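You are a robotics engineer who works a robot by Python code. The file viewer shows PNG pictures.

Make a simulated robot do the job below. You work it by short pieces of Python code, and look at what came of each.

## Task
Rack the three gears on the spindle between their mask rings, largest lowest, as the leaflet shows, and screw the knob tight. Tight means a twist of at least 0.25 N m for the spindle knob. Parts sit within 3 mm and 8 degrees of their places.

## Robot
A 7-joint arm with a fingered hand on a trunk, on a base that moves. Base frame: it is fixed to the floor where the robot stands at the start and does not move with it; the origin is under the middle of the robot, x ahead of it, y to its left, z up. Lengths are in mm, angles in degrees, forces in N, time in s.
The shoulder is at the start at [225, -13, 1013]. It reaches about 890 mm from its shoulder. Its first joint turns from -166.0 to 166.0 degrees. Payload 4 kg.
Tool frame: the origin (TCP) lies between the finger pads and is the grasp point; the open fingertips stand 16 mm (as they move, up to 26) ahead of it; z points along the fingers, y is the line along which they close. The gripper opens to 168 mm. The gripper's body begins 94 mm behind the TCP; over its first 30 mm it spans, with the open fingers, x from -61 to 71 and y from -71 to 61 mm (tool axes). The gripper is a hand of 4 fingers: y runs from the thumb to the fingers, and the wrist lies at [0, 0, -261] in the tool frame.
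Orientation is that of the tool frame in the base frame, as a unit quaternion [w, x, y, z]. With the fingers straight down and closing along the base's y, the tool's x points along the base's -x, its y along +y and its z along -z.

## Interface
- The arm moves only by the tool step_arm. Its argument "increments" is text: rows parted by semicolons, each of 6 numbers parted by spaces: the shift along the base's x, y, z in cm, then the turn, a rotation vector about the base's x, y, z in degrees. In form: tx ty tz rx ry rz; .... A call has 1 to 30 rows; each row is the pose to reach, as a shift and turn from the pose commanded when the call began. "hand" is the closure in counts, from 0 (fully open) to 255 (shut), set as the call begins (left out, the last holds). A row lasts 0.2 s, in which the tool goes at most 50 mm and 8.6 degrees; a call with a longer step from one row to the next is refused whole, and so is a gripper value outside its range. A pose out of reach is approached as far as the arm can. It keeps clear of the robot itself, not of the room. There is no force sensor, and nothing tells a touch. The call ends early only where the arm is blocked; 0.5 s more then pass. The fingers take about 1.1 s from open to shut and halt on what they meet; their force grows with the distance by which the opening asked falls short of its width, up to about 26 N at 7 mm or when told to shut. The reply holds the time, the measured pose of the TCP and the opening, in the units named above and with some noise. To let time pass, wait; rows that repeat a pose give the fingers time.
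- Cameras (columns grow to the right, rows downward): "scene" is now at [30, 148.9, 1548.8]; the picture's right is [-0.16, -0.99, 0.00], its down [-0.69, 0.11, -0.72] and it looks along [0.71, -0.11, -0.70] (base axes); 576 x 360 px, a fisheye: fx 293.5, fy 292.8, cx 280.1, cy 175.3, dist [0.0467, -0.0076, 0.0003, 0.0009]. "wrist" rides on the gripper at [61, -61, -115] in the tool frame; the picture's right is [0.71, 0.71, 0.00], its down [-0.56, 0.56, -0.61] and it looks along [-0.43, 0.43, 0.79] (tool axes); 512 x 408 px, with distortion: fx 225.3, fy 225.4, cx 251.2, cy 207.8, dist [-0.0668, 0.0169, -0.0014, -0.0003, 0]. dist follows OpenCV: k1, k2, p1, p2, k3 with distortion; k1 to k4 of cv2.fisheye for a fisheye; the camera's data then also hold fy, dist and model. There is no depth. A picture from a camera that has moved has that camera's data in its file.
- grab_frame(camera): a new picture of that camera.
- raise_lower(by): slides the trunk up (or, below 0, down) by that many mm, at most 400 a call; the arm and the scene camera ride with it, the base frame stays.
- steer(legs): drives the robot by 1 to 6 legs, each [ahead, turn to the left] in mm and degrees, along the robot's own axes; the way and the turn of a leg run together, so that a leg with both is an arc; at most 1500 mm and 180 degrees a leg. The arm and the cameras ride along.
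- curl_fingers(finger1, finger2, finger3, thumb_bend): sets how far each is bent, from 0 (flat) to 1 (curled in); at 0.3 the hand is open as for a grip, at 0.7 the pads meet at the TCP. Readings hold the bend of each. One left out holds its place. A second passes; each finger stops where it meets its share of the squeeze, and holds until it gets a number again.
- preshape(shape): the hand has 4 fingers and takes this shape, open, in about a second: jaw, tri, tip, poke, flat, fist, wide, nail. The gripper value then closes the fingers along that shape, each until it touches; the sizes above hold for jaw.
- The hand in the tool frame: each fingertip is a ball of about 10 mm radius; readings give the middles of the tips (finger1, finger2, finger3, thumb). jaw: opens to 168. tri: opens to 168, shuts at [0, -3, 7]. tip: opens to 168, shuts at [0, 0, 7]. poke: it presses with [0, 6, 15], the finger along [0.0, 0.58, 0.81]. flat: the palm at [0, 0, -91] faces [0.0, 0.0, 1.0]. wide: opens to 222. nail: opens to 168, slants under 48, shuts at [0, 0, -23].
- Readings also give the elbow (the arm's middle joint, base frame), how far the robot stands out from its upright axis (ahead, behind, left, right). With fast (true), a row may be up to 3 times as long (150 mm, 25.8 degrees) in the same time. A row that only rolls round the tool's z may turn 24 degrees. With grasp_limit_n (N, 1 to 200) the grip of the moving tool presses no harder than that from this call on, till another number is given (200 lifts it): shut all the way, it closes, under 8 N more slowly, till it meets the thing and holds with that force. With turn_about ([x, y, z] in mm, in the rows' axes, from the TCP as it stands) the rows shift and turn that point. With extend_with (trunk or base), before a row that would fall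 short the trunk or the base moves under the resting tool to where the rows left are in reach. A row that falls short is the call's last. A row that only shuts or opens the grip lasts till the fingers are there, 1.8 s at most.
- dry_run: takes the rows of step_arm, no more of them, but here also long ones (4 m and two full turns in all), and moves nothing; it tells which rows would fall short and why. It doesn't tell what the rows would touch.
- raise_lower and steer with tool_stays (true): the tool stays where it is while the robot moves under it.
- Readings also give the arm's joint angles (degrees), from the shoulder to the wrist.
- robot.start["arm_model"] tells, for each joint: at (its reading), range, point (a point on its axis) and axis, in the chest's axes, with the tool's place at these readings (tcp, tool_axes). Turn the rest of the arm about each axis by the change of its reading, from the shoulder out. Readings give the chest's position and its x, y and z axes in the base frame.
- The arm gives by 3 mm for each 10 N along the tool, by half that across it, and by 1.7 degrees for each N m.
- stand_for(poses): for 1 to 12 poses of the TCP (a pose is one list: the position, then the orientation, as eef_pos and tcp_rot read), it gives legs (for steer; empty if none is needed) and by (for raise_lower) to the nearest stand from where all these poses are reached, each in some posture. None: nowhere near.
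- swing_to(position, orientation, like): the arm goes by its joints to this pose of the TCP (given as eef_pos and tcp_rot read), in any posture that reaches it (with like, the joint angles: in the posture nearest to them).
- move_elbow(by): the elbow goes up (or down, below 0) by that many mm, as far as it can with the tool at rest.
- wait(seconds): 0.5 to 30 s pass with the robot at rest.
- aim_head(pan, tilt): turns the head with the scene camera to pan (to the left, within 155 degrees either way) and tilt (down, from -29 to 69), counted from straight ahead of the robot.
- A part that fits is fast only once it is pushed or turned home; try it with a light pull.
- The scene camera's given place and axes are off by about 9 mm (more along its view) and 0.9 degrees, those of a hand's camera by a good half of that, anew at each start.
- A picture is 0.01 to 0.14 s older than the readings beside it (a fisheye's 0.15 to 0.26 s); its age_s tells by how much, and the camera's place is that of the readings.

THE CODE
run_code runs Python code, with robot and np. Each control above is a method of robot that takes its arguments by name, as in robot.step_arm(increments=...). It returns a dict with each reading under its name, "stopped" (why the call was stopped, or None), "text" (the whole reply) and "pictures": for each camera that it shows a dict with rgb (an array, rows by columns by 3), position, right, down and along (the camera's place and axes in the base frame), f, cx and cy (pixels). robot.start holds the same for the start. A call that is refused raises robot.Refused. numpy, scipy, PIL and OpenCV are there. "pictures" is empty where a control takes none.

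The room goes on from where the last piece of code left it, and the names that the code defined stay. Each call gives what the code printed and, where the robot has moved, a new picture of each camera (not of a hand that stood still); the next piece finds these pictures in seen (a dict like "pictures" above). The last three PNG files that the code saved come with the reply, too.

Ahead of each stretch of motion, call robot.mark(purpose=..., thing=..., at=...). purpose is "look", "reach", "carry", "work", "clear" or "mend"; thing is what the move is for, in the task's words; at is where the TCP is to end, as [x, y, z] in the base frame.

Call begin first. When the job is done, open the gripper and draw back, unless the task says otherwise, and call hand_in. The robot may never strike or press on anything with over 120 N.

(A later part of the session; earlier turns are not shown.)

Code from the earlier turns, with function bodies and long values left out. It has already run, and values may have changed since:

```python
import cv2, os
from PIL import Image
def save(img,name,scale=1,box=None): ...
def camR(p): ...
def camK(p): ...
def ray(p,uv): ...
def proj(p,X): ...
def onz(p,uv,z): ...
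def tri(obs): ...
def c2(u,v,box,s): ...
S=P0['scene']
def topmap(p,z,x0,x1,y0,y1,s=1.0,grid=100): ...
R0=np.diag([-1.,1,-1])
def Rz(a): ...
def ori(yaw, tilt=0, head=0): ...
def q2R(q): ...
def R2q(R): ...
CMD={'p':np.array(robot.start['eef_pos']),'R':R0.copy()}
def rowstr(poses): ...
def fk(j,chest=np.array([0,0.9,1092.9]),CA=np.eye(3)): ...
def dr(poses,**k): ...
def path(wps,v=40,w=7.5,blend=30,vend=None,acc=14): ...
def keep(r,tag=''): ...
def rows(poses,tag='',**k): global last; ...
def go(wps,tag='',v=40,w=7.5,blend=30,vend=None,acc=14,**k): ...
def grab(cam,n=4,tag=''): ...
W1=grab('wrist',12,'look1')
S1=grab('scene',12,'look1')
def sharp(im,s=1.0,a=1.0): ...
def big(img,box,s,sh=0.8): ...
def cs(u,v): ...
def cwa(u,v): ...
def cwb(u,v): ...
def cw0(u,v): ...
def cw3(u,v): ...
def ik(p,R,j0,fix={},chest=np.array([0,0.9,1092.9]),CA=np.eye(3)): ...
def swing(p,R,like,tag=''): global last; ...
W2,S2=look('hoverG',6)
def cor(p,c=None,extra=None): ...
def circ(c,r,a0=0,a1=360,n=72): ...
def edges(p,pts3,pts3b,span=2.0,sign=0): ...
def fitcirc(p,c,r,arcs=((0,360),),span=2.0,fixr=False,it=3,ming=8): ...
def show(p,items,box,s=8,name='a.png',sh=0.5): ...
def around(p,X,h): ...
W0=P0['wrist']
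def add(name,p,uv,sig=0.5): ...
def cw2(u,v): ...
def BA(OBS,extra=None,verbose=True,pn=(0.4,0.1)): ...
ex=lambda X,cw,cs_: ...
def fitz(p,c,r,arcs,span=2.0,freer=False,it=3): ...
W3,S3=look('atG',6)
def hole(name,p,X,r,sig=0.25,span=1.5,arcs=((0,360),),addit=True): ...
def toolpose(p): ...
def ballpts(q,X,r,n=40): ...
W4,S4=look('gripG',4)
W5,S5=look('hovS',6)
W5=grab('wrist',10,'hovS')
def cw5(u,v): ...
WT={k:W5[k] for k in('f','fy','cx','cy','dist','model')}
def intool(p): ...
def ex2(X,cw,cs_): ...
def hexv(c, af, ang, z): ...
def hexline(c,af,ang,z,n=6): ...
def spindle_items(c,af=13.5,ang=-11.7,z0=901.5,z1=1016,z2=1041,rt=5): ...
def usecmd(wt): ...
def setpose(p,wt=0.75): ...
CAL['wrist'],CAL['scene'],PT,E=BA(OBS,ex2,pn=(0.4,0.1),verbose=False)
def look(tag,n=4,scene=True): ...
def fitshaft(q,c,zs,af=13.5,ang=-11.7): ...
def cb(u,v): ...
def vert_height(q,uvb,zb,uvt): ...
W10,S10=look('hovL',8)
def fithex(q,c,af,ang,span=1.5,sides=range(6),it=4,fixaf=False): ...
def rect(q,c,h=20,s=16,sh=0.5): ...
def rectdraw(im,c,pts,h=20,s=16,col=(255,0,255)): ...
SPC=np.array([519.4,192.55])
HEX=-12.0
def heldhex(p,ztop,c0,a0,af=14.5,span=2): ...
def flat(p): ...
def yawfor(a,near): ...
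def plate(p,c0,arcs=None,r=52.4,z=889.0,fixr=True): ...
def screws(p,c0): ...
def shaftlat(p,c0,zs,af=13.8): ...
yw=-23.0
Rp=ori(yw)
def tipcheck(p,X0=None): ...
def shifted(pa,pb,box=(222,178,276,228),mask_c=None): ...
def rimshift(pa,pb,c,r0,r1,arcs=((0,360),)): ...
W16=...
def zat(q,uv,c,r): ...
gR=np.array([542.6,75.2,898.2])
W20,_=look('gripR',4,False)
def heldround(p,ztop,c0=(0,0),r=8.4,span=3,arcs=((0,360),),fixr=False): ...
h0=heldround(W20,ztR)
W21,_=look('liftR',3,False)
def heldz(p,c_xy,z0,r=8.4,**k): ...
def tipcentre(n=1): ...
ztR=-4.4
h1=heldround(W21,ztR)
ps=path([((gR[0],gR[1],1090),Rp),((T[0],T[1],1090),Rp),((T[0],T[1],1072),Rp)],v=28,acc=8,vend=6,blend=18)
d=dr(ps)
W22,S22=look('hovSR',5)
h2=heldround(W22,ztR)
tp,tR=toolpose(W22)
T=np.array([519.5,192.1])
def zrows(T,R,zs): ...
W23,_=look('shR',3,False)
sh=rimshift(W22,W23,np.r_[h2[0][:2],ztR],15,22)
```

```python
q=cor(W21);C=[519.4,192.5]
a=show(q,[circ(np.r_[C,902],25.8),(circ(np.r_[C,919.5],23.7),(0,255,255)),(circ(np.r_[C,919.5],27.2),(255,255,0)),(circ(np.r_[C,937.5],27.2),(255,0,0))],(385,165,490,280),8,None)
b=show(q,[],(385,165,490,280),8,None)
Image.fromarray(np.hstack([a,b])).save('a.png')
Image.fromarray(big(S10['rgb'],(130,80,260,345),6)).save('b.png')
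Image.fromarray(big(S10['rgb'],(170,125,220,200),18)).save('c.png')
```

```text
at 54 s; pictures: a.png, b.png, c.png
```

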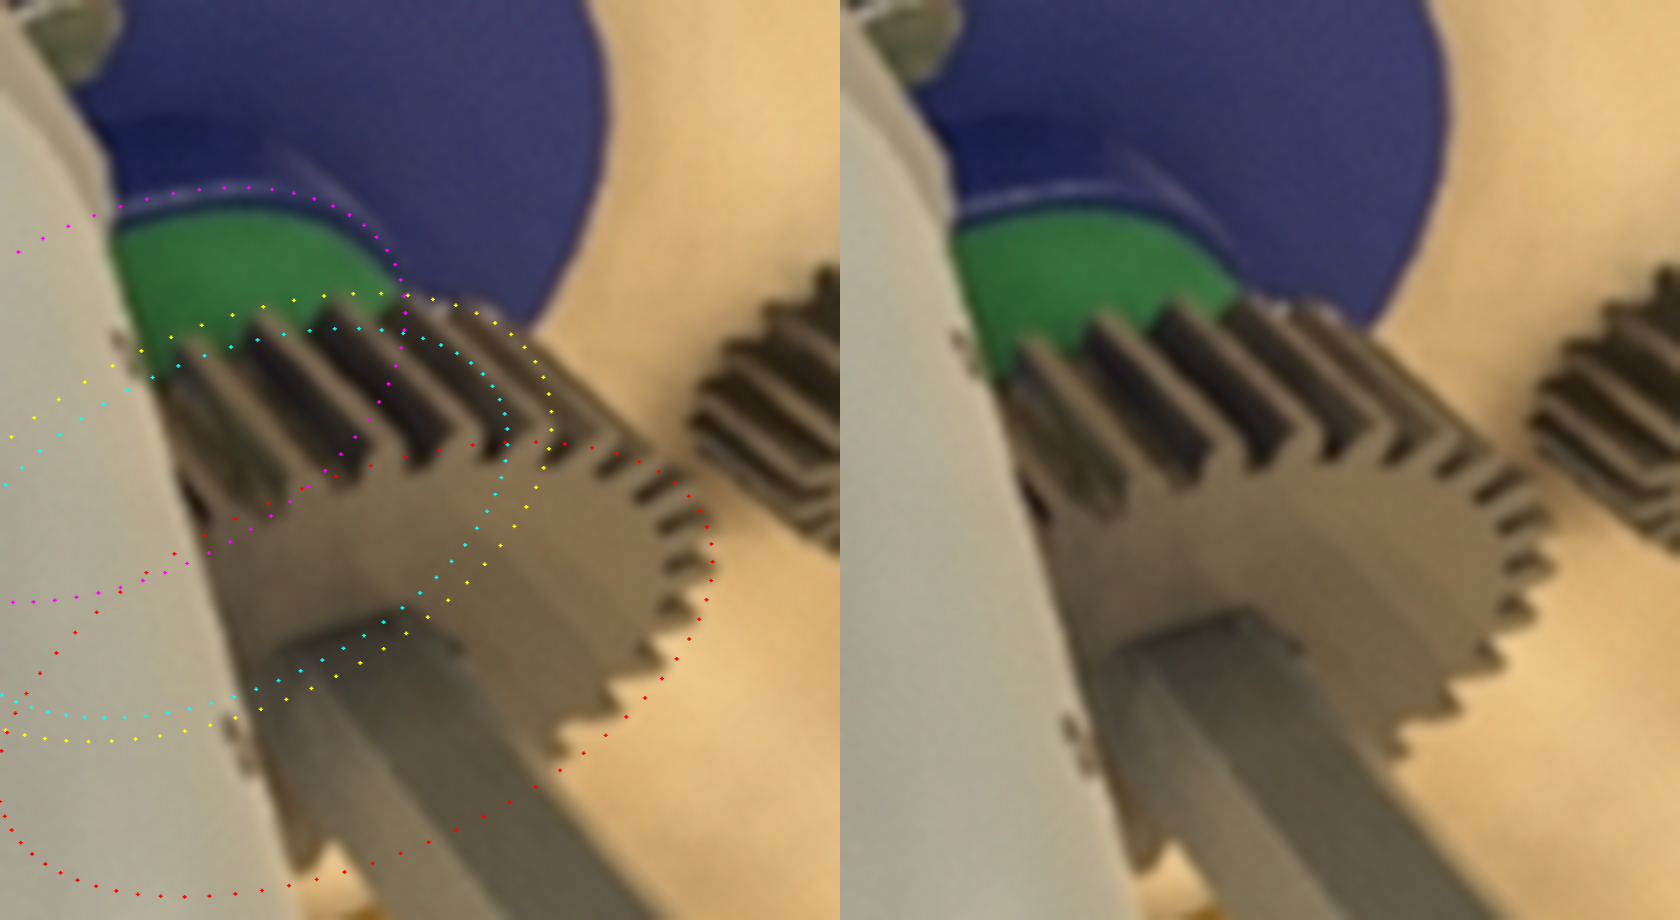

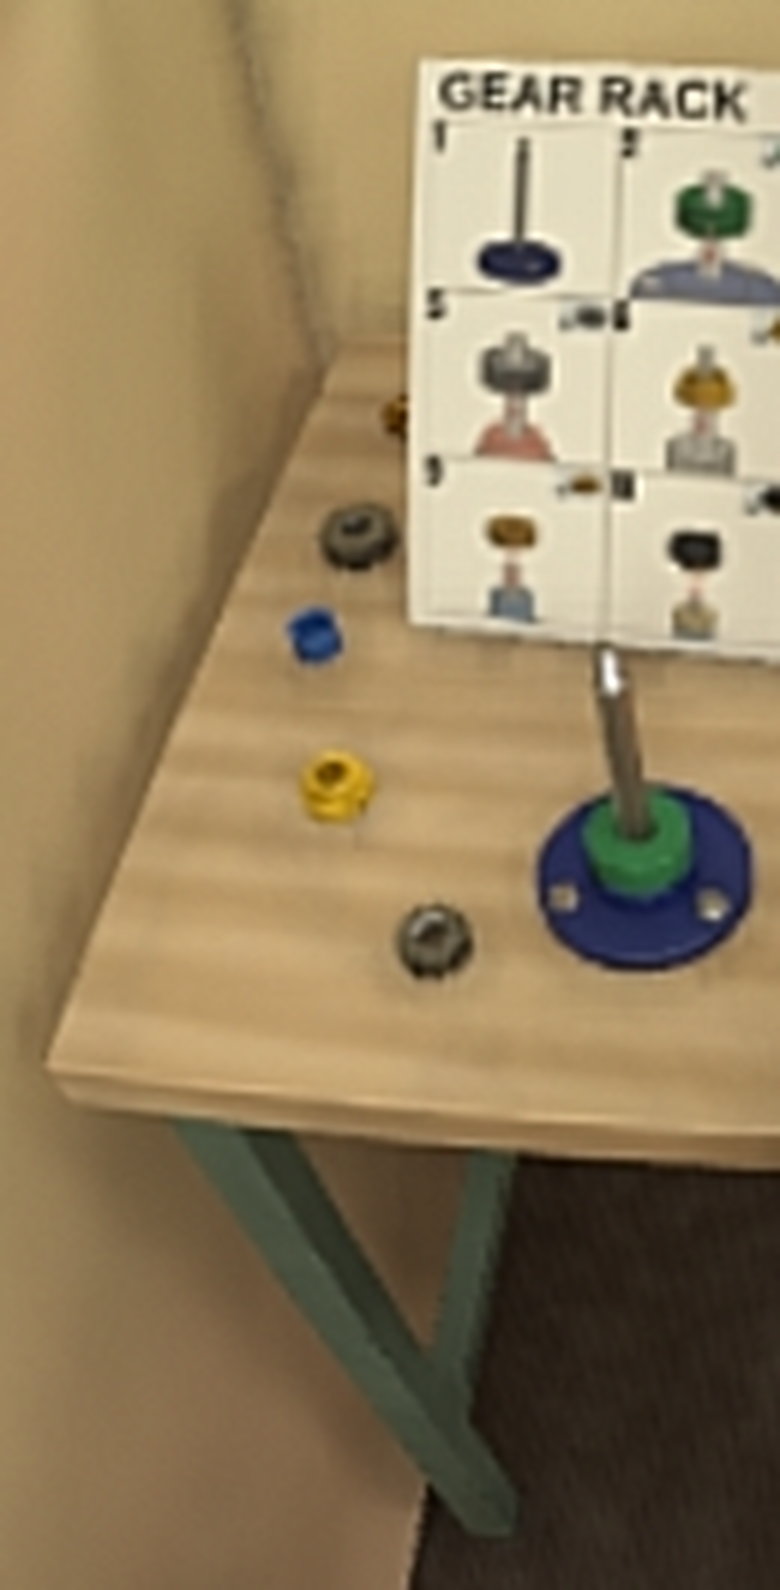

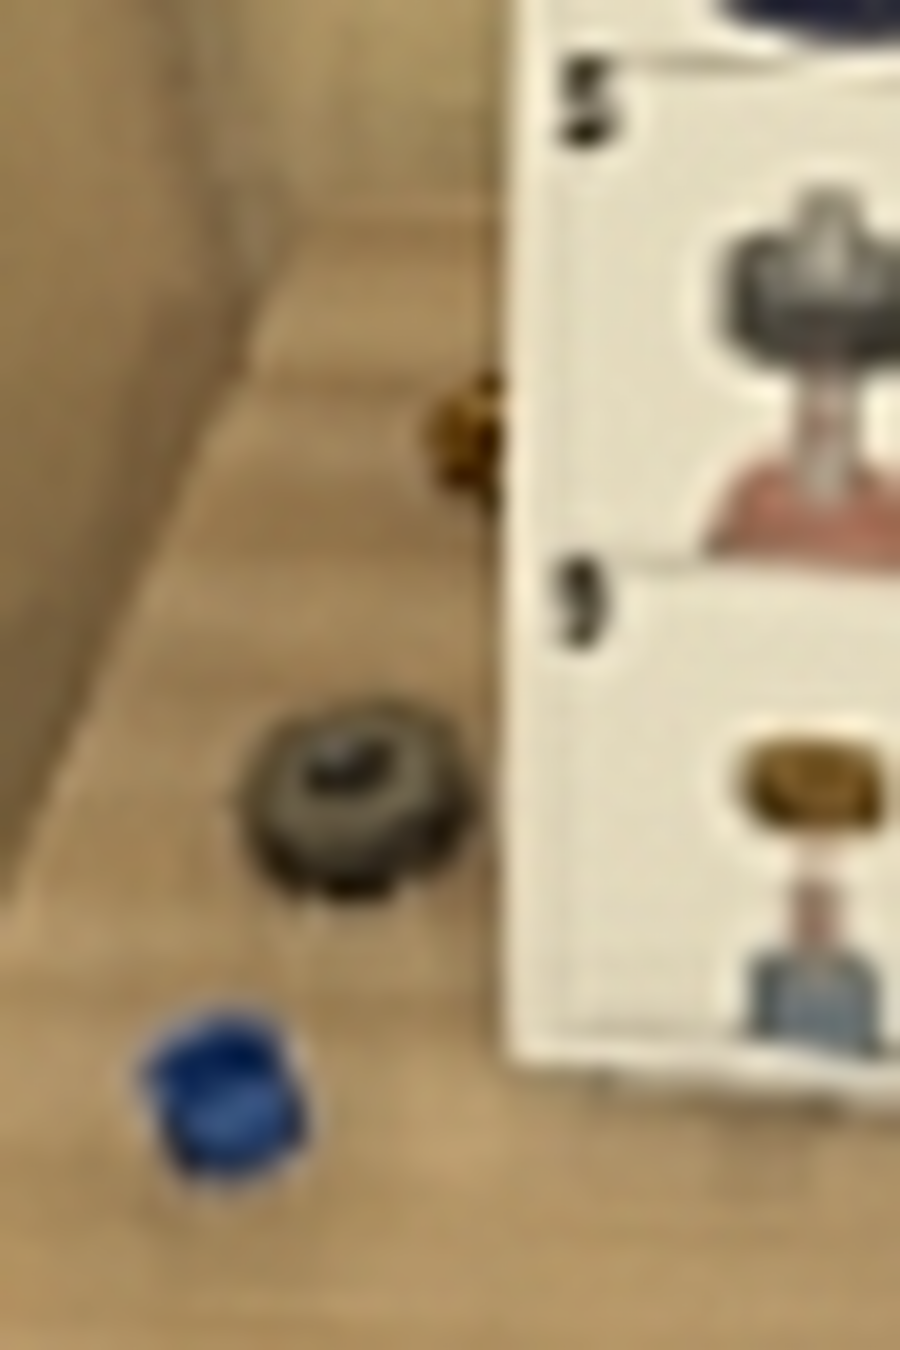

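```python
ZT=881.2
qs=cor(S10)
def cB(u,v): return c2(u,v,(130,80),6)
def cC(u,v): return c2(u,v,(170,125),18)
print('washer',onz(qs,cC(490,440),ZT+5),'gm',onz(qs,cC(348,768),ZT+17),'blue',onz(qs,cC(212,1060),ZT+17))
print('table corners',onz(qs,cB(48,1066),ZT),onz(qs,cB(340,347),ZT),onz(qs,cC(300,215),ZT))
print('leg foot',onz(qs,cB(475,1536),0),onz(qs,cB(512,1536),0),onz(qs,cB(520,1495),0))
print('wall foot',onz(qs,cB(410,1588),0),onz(qs,cB(428,1490),0),onz(qs,cB(470,1400),0),onz(cor(W0),cw0(1240,385),0),onz(cor(W0),cw0(1078,492),0),onz(cor(W2),cw3(1165,0),0),onz(cor(W2),cw3(1075,240),0))
# leaflet plane from points
LP=np.array([PT[k] for k in('BR','BL','above','p1','p2','p3')]);print(LP)
wts=np.array([1,1,1,1,1,1,.3,.3]);LP=np.vstack([LP,PT['bluepic'],PT['red4']])
m=(LP*wts[:,None]).sum(0)/wts.sum();nrm=np.linalg.svd((LP-m)*wts[:,None])[2][2];nrm*=np.sign(nrm[2]);print('normal',nrm.round(3).tolist(),np.degrees(np.arccos(nrm[2])),(LP-m)@nrm)
def onleaf(q,uv): d=ray(q,uv);return q['position']+d*((m-q['position'])@nrm)/(d@nrm)
TL=onleaf(qs,cB(420,61));BLp=onleaf(qs,cB(410,622));TR=onleaf(qs,(338.5,97));BRp=onleaf(qs,(329.5,196))
print(TL,BLp,TR,BRp,np.linalg.norm(TL-BLp),np.linalg.norm(TR-BRp),np.linalg.norm(TL-TR),np.linalg.norm(BLp-BRp))
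print('W1 top edge',onleaf(cor(W1),cwa(480,50)),onleaf(cor(W1),cwa(1400,44)))
Image.fromarray(np.vstack([big(p['rgb'],(100,0,400,60),4) for p in (W2,W3,W4,W5)])).save('a.png')
Image.fromarray(big(W0['rgb'],(200,0,420,80),5)).save('b.png')
Image.fromarray(big(S10['rgb'],(220,270,500,360),5)).save('c.png')
```

```text
washer [883.4 325.7 886.2] gm [772.6 344.2 898.2] blue [697.8 363.9 898.2]
table corners [443.6 477.1 881.2] [971.  374.8 881.2] [977.5 375.6 881.2]
leg foot [466.9 448.6   0. ] [464.4 415.8   0. ] [501.9 406.8   0. ]
wall foot [423. 508.   0.] [512.8 489.4   0. ] [596.4 448.5   0. ] [229.8 551.9   0. ] [491.6 503.3   0. ] [204.7 546.9   0. ] [479.4 504.8   0. ]
[[587.5 -91.  887. ]
 [702.5 312.  887. ]
 [626.1 -40.9 925.6]
 [613.6 -61.2 913.5]
 [625.1 -17.2 914.5]
 [637.5 -44.2 949. ]]
normal [-0.824, 0.235, 0.516] 58.927361474012805 [-0.1 -0.  -0.2 -0.9  0.5  1.7  0.7 -3.9]
[ 850.8  271.1 1142.3] [702.2 311.2 886.9] [ 736.8 -133.  1144.7] [587.1 -94.  888. ] 298.1129767921523 299.7160878809347 419.86851811219265 421.2272552073523
W1 top edge [ 803.5   99.5 1145. ] [ 743.3 -111.3 1145. ]
at 54 s; pictures: a.png, b.png, c.png
```

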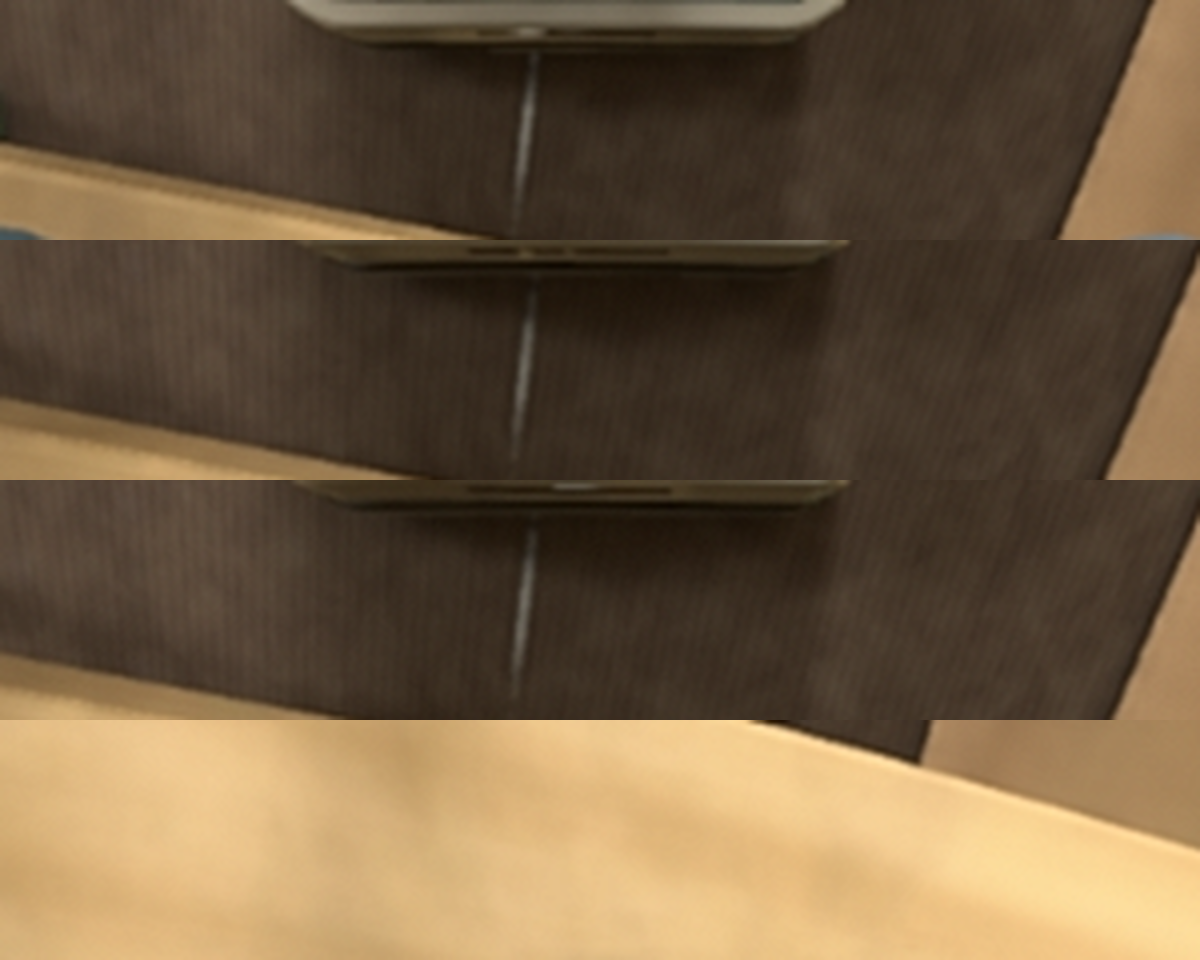

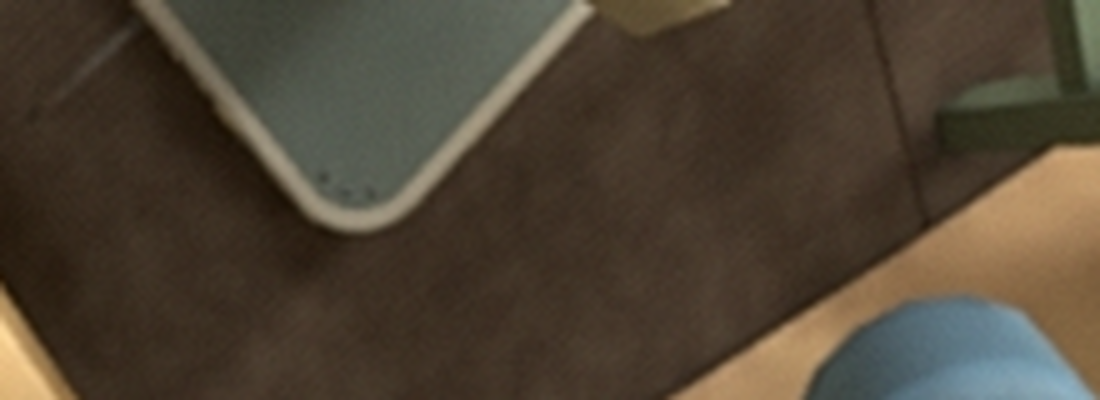

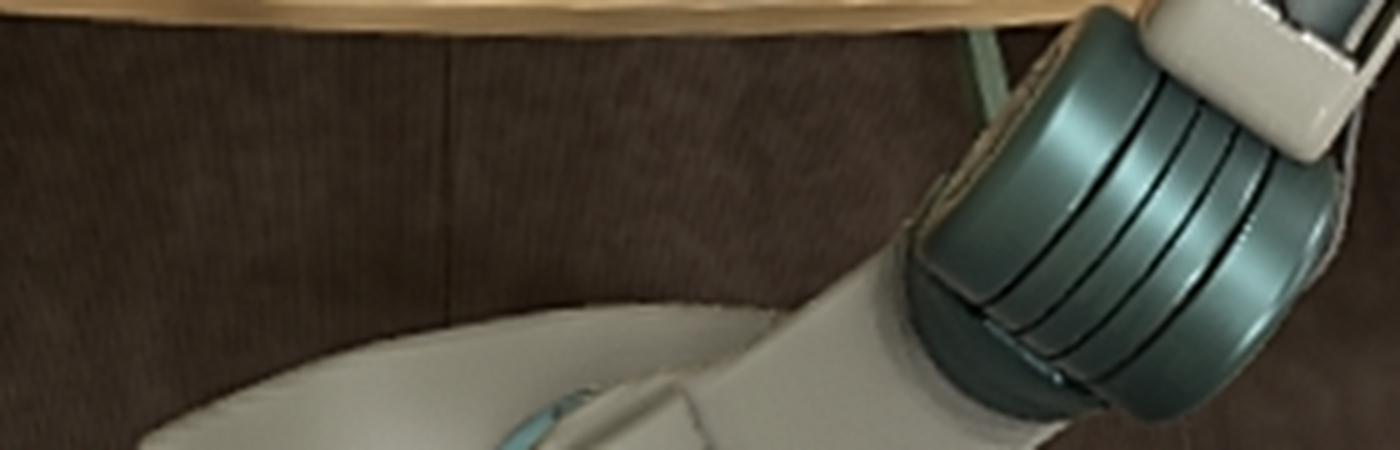

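```python
qt=cor(WT)
def onplane(q,uv,ax,val): d=ray(q,uv);return q['position']+d*(val-q['position'][ax])/d[ax]
for nm,l,r in (('168',(86,139),(397,142)),('85',(97,142),(387,145)),('74',(100,146),(379,148)),('50',(133,156),(356,158)),('44',(134,158),(351,160)),('39',(140,159),(345,163))):
    print(nm,'thumb hub',onplane(qt,l,0,12),'f1 hub',onplane(qt,r,1,-12))
# front-on orthographic-like views of hand and wrist from the scene camera
def sideview(S_,Wp,name=None,s=3):
    q=cor(S_);tp,tR=toolpose(Wp);v=tp[:2]-q['position'][:2];v/=np.linalg.norm(v);n=np.array([v[1],-v[0],0])
    ls=np.arange(-130,170,1/s);zs=np.arange(400,-30,-1/s);L,Z=np.meshgrid(ls,zs)
    X=tp+L.ravel()[:,None]*n+Z.ravel()[:,None]*np.array([0,0,1.])
    uv=proj(q,X).reshape(*L.shape,2).astype(np.float32);im=cv2.remap(sharp(q['rgb'],1,.6),uv[...,0],uv[...,1],cv2.INTER_CUBIC).copy()
    for l in range(-100,151,50):
        for z in range(0,400,50): cv2.drawMarker(im,(int((l+130)*s),int((400-z)*s)),(255,0,0),cv2.MARKER_CROSS,9,1)
    return im
Image.fromarray(np.hstack([sideview(S5,W5),sideview(S1,W1)])).save('a.png')
Image.fromarray(np.hstack([sideview(S,W0),sideview(S2,W2)])).save('b.png')
Image.fromarray(np.hstack([big(W16['rgb'],(170,280,290,345),8),])).save('c.png')
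```

```text
168 thumb hub [ 12.  -75.7 -52.1] f1 hub [ 75.6 -12.  -54.1]
85 thumb hub [ 12.  -73.4 -50.3] f1 hub [ 73.4 -12.  -52.5]
74 thumb hub [ 12. -72. -51.] f1 hub [ 71.3 -12.  -51.4]
50 thumb hub [ 12.  -63.5 -45.4] f1 hub [ 64.6 -12.  -48.5]
44 thumb hub [ 12.  -62.8 -45.9] f1 hub [ 63.1 -12.  -47.7]
39 thumb hub [ 12.  -61.2 -44.4] f1 hub [ 61.1 -12.  -47.1]
at 54 s; pictures: a.png, b.png, c.png
```

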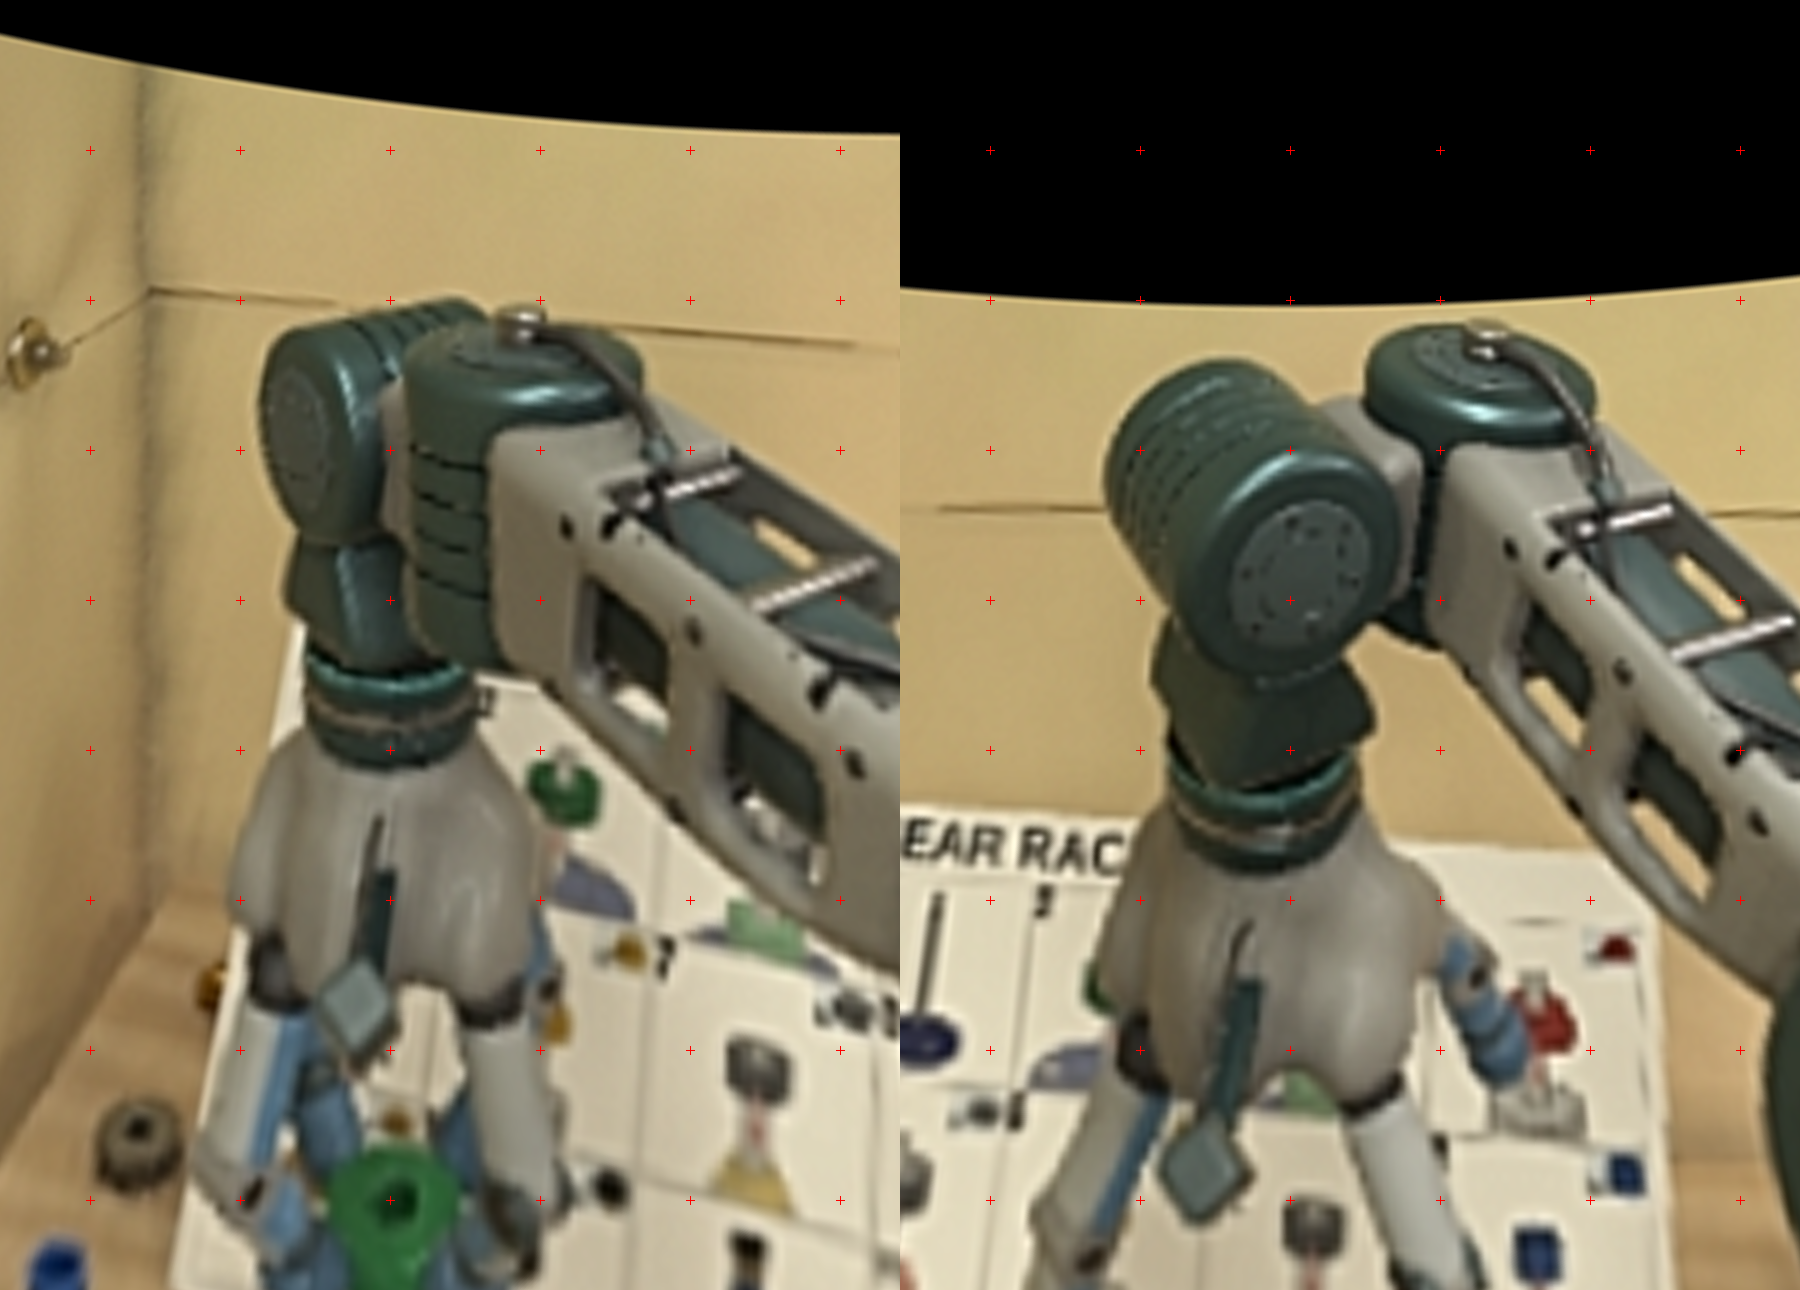

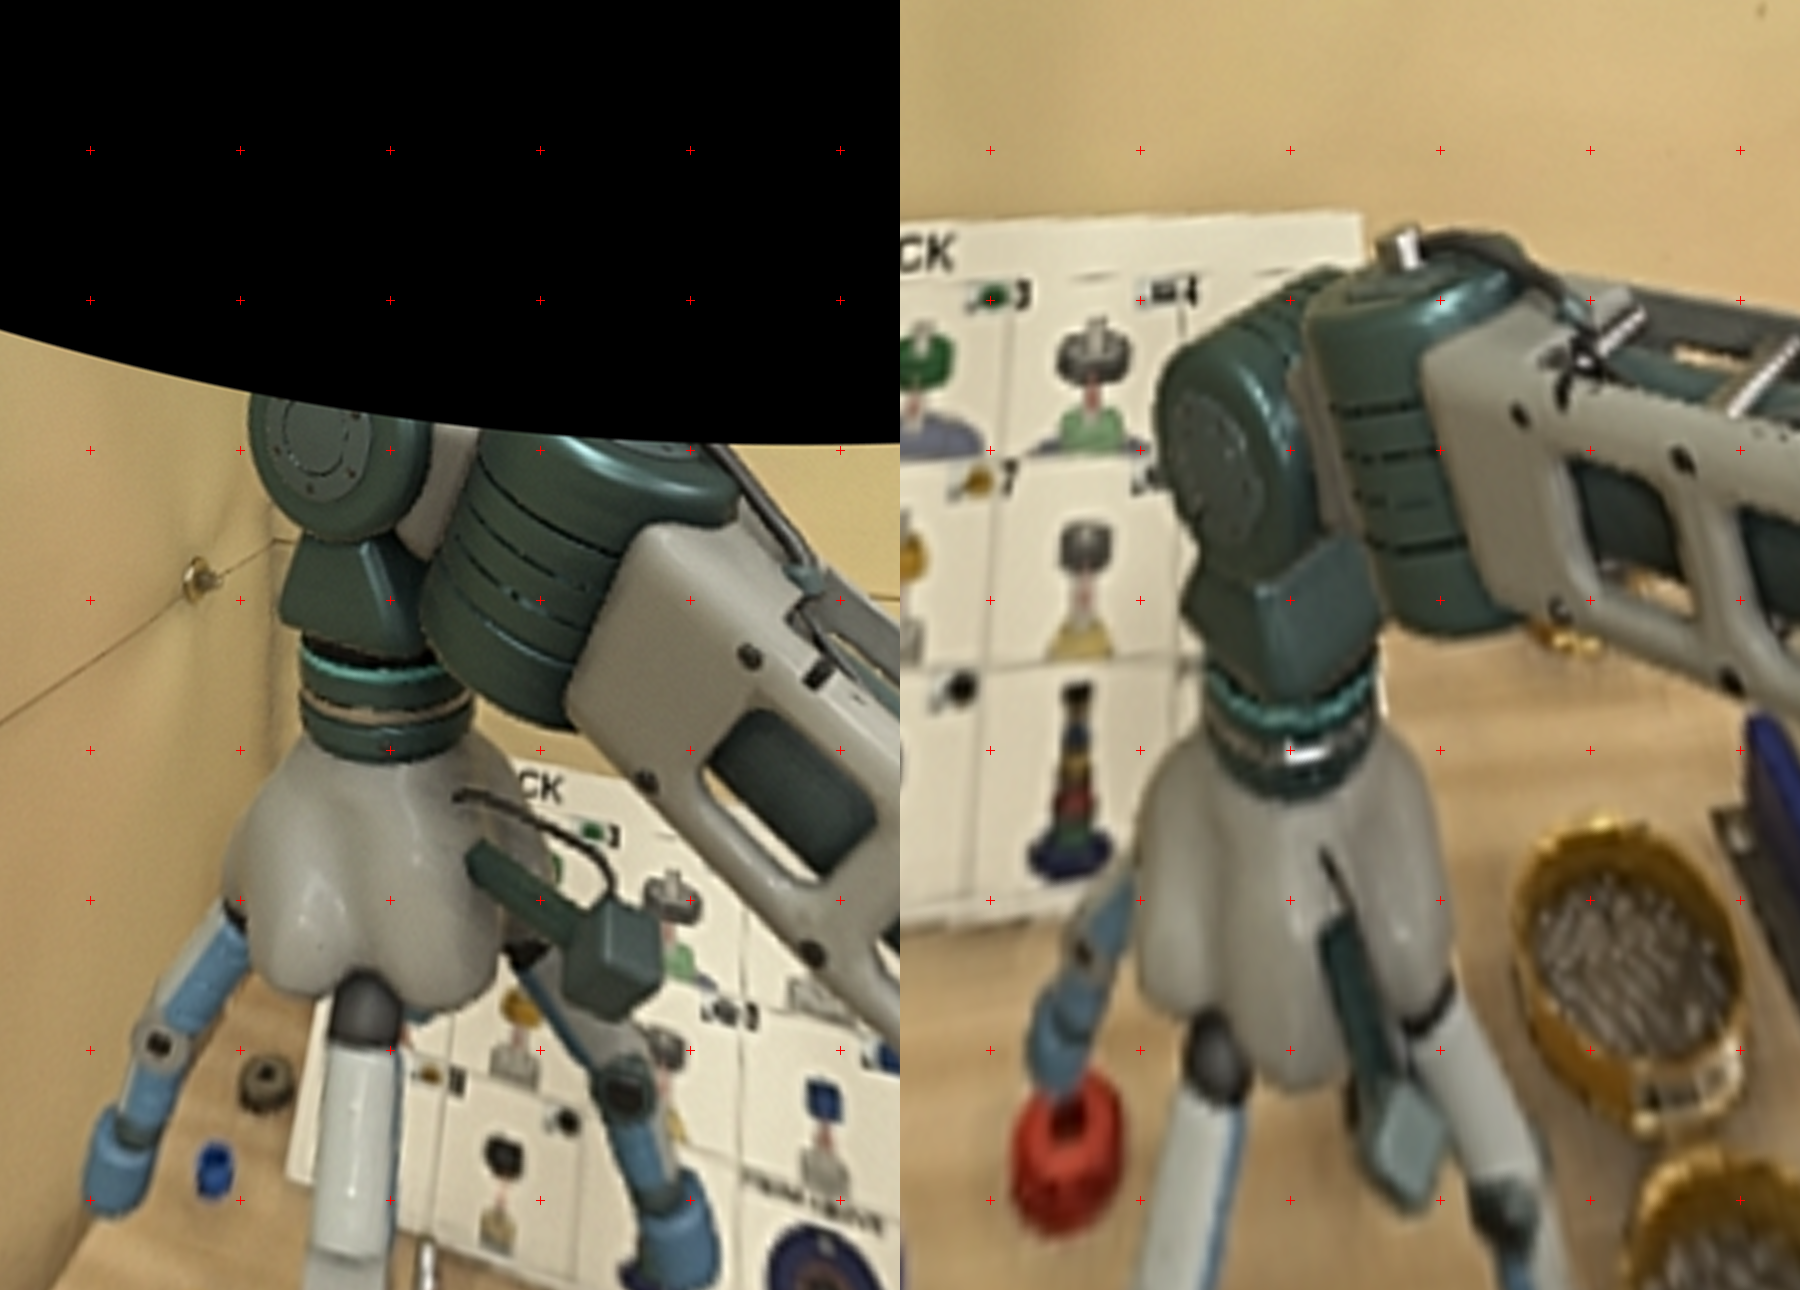

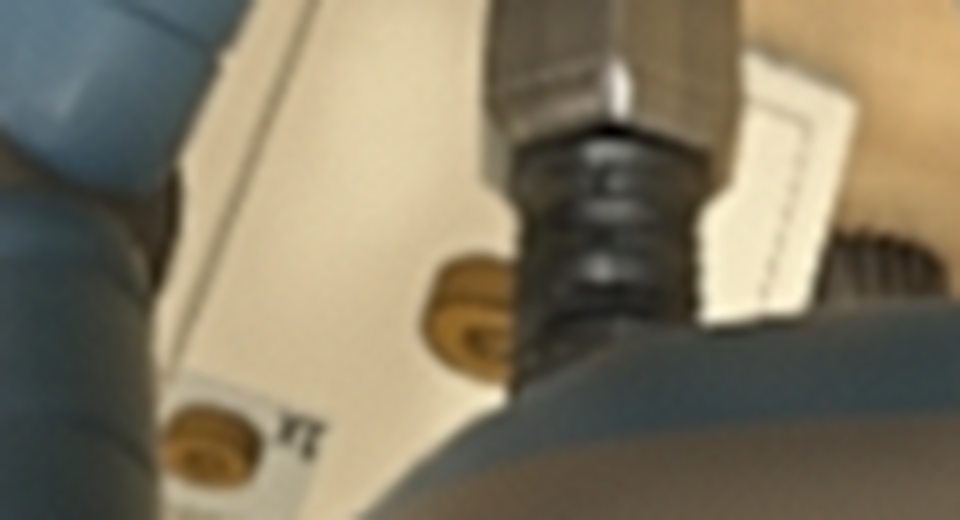

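```python
robot.mark(purpose='clear',thing='red mask ring',at=[519,192,1085])
p0=np.array([T[0],T[1],959.0])
CMDsave=CMD['p'].copy()
ps=[(p0,Rp),(p0,Rp)]+zrows(T,Rp,[968,988,1015,1042,1064,1078,1085])
rows(ps,'upR',hand=162)
W25,_=look('upR',5,False)
robot.mark(purpose='look',thing='room between trunk and table',at=[519,192,1085])
r=robot.aim_head(pan=-9,tilt=62);keep(r,'head');last=r;print(r['text'])
S25=grab('scene',6,'head')
Image.fromarray(big(S25['rgb'],(0,0,576,360),3)).save('a.png')
Image.fromarray(big(W25['rgb'],(150,50,360,310),5)).save('b.png')
```

```text
upR t 56.3 n 9 pos [519.7, 192.0, 1084.8] err [ 0.2 -0.1 -0.2] [ 0.1 -0.   0. ] w 60.8 stopped None
   j [15.3, -53.6, 12.5, 83.9, -0.2, 83.6, -28.6] tips [[40.2, -0.2, 5.9], [-0.1, 40.4, 7.1], [-39.2, -0.4, 6.2], [-0.3, -39.9, 6.3]] chest [1.5, 0.5, 1092.7]
time: 57.5
eef_pos: [519.6, 191.9, 1084.9]
tcp_rot: [0.0, 0.199, 0.98, 0.001]
width: 60.8
shape: jaw
bend: [0.56, 0.56, 0.56, 0.55]
fingertips: [[40.2, -0.2, 5.9], [-0.1, 40.4, 7.1], [-39.2, -0.4, 6.2], [-0.3, -39.9, 6.3]]
joint angles: [15.3, -53.7, 12.5, 83.9, -0.1, 83.5, -28.7]
elbow: [292.4, 12.2, 1345.3]
trunk travel left (down, up): [-577.0, 13.0]
robot x, y, heading: [-6.2, -0.9, 0.2]
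stands out: [601.0, 255.0, 274.0, 267.0]
chest position: [1.4, 0.5, 1092.7]
chest axes: [[1.0, 0.0, 0.0], [0.0, 1.0, -0.0001], [0.0, 0.0001, 1.0]]
head pan, tilt: [-9.0, 62.0]
at 58 s; pictures: scene, wrist, a.png, b.png
```

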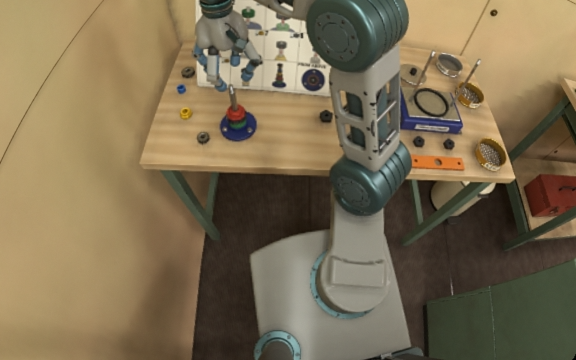

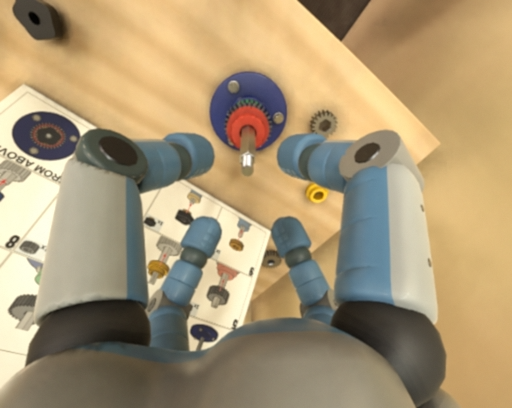

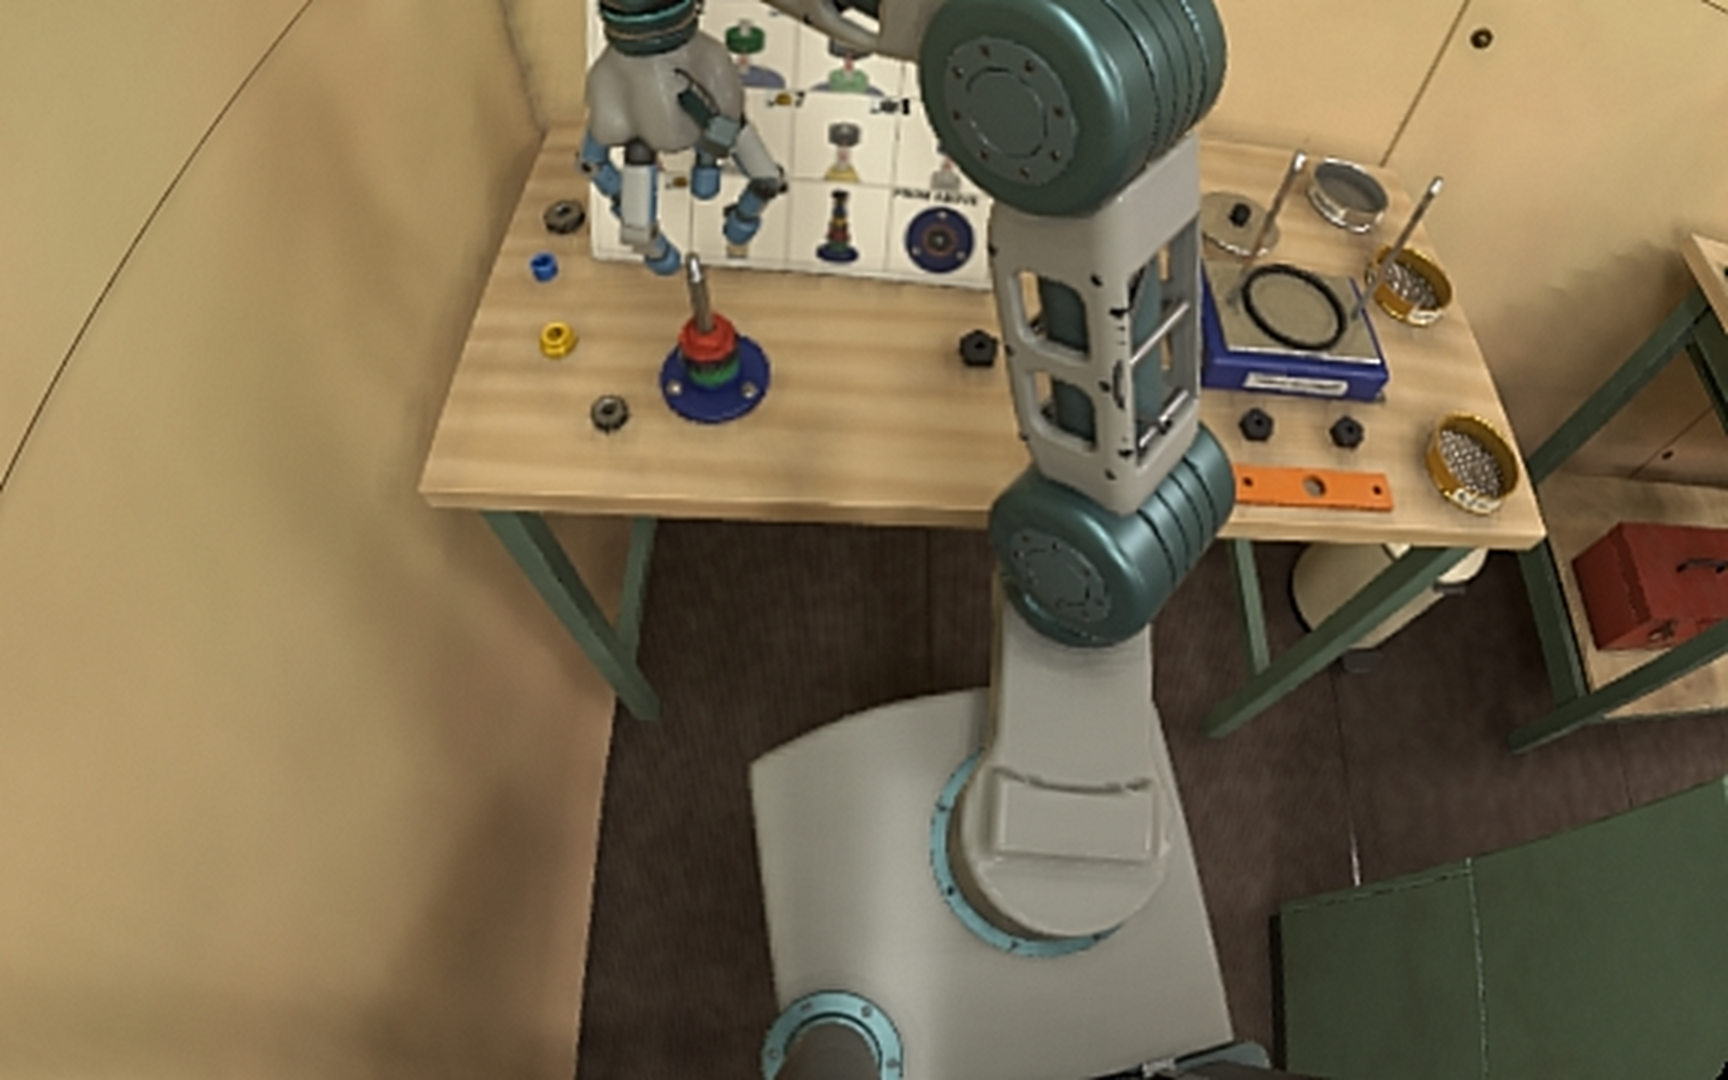

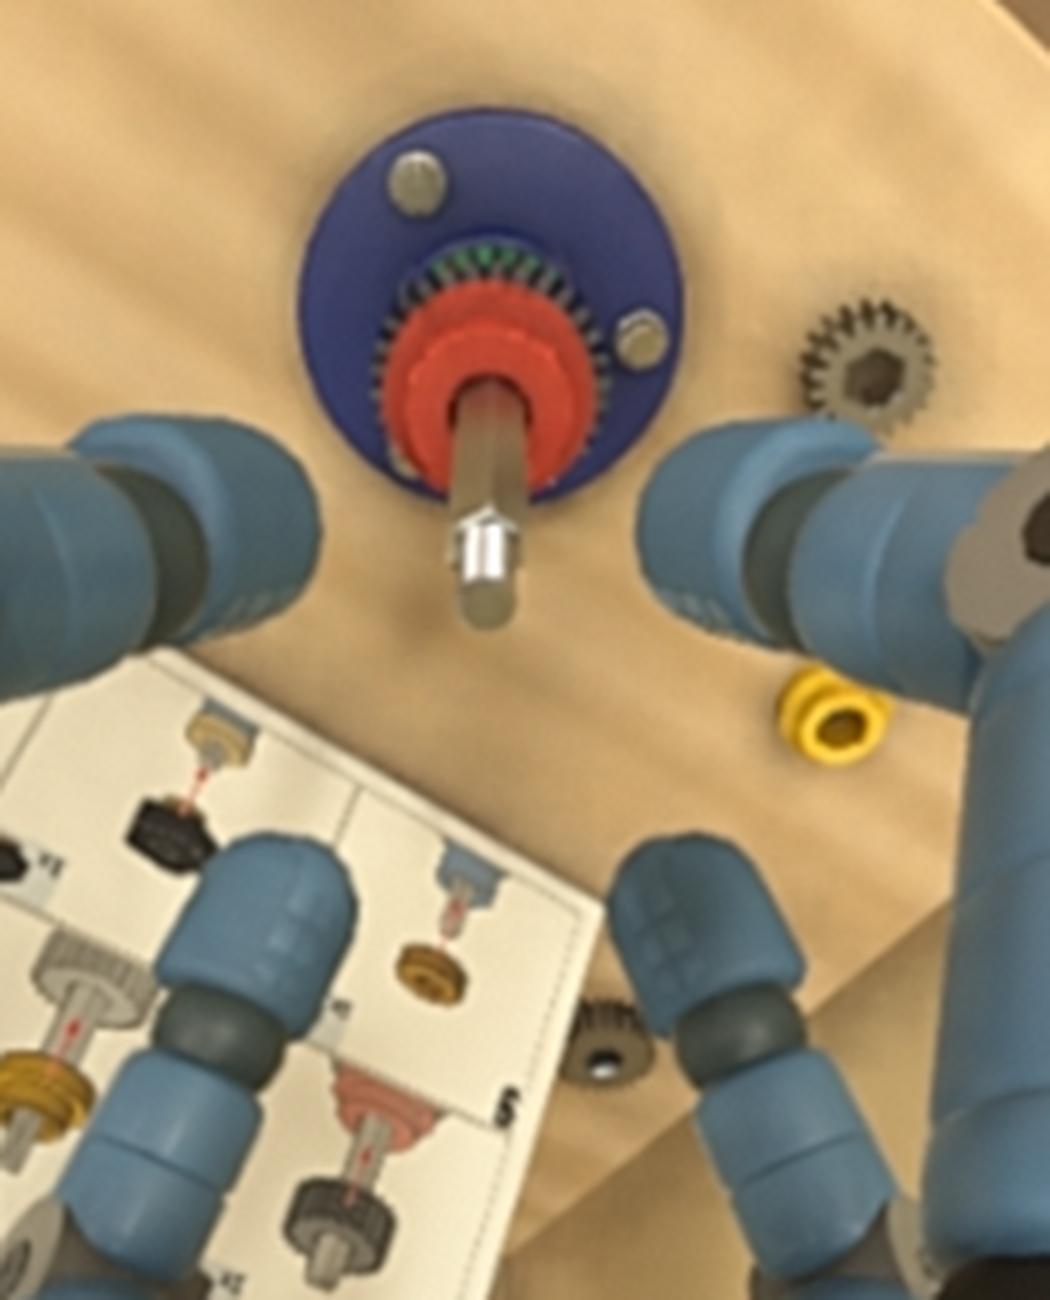

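```python
qs=cor(S25)
def c3(u,v): return c2(u,v,(0,0),3)
print('check spindle',proj(qs,[519.4,192.5,1043.6]),c3(693,256),'gs',proj(qs,PT['gs']),c3(609,409))
for z in (900,915,930):
    print(z,[onz(qs,c3(*p),z)[:2].round().tolist() for p in [(750,765),(870,708),(985,688),(1155,705),(1233,1040),(778,1010),(932,850),(1040,957),(975,757),(832,992),(762,1055),(903,1055)]])
for z in (0,300,500,700,900):
    print('cab',z,[onz(qs,c3(*p),z)[:2].round().tolist() for p in [(1282,908),(1270,918),(1286,1079),(1468,860),(1725,778)]])
print('wall',[onz(qs,c3(*p),0)[:2].round().tolist() for p in [(612,700),(595,860),(576,1075)]])
print('legs',[onz(qs,c3(*p),0)[:2].round().tolist() for p in [(640,722),(660,720),(1210,740),(1225,735)]])
Image.fromarray(topmap(qs,925,-250,600,-500,600,1.2,100)).save('a.png')
Image.fromarray(np.hstack([big(W0['rgb'],(300,0,512,120),4),big(W10['rgb'],(0,0,212,120),4)])).save('b.png')
Image.fromarray(big(S25['rgb'],(380,220,576,360),6)).save('c.png')
```

```text
check spindle [229.9  83.9] [230.7  85. ] gs [201.9 135.8] [202.7 136. ]
900 [[151.0, 195.0], [182.0, 102.0], [184.0, 13.0], [146.0, -115.0], [-113.0, -113.0], [-25.0, 198.0], [71.0, 75.0], [-19.0, 14.0], [132.0, 32.0], [-17.0, 159.0], [-54.0, 213.0], [-68.0, 119.0]]
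915 [[148.0, 194.0], [178.0, 103.0], [179.0, 17.0], [143.0, -109.0], [-110.0, -107.0], [-24.0, 196.0], [69.0, 77.0], [-18.0, 17.0], [129.0, 35.0], [-17.0, 159.0], [-53.0, 211.0], [-67.0, 120.0]]
930 [[145.0, 193.0], [173.0, 104.0], [175.0, 20.0], [140.0, -103.0], [-107.0, -101.0], [-23.0, 195.0], [67.0, 79.0], [-18.0, 21.0], [126.0, 37.0], [-16.0, 159.0], [-52.0, 210.0], [-65.0, 120.0]]
cab 0 [[-78.0, -640.0], [-89.0, -612.0], [-382.0, -575.0], [-109.0, -1080.0], [-192.0, -1989.0]]
cab 300 [[-61.0, -485.0], [-70.0, -462.0], [-306.0, -433.0], [-87.0, -839.0], [-153.0, -1570.0]]
cab 500 [[-51.0, -382.0], [-58.0, -363.0], [-255.0, -338.0], [-72.0, -678.0], [-128.0, -1290.0]]
cab 700 [[-40.0, -278.0], [-46.0, -263.0], [-205.0, -243.0], [-57.0, -517.0], [-102.0, -1011.0]]
cab 900 [[-29.0, -175.0], [-33.0, -163.0], [-154.0, -148.0], [-42.0, -357.0], [-76.0, -732.0]]
wall [[511.0, 495.0], [221.0, 545.0], [-148.0, 614.0]]
legs [[463.0, 445.0], [462.0, 408.0], [259.0, -585.0], [262.0, -618.0]]
at 58 s; pictures: a.png, b.png, c.png
```

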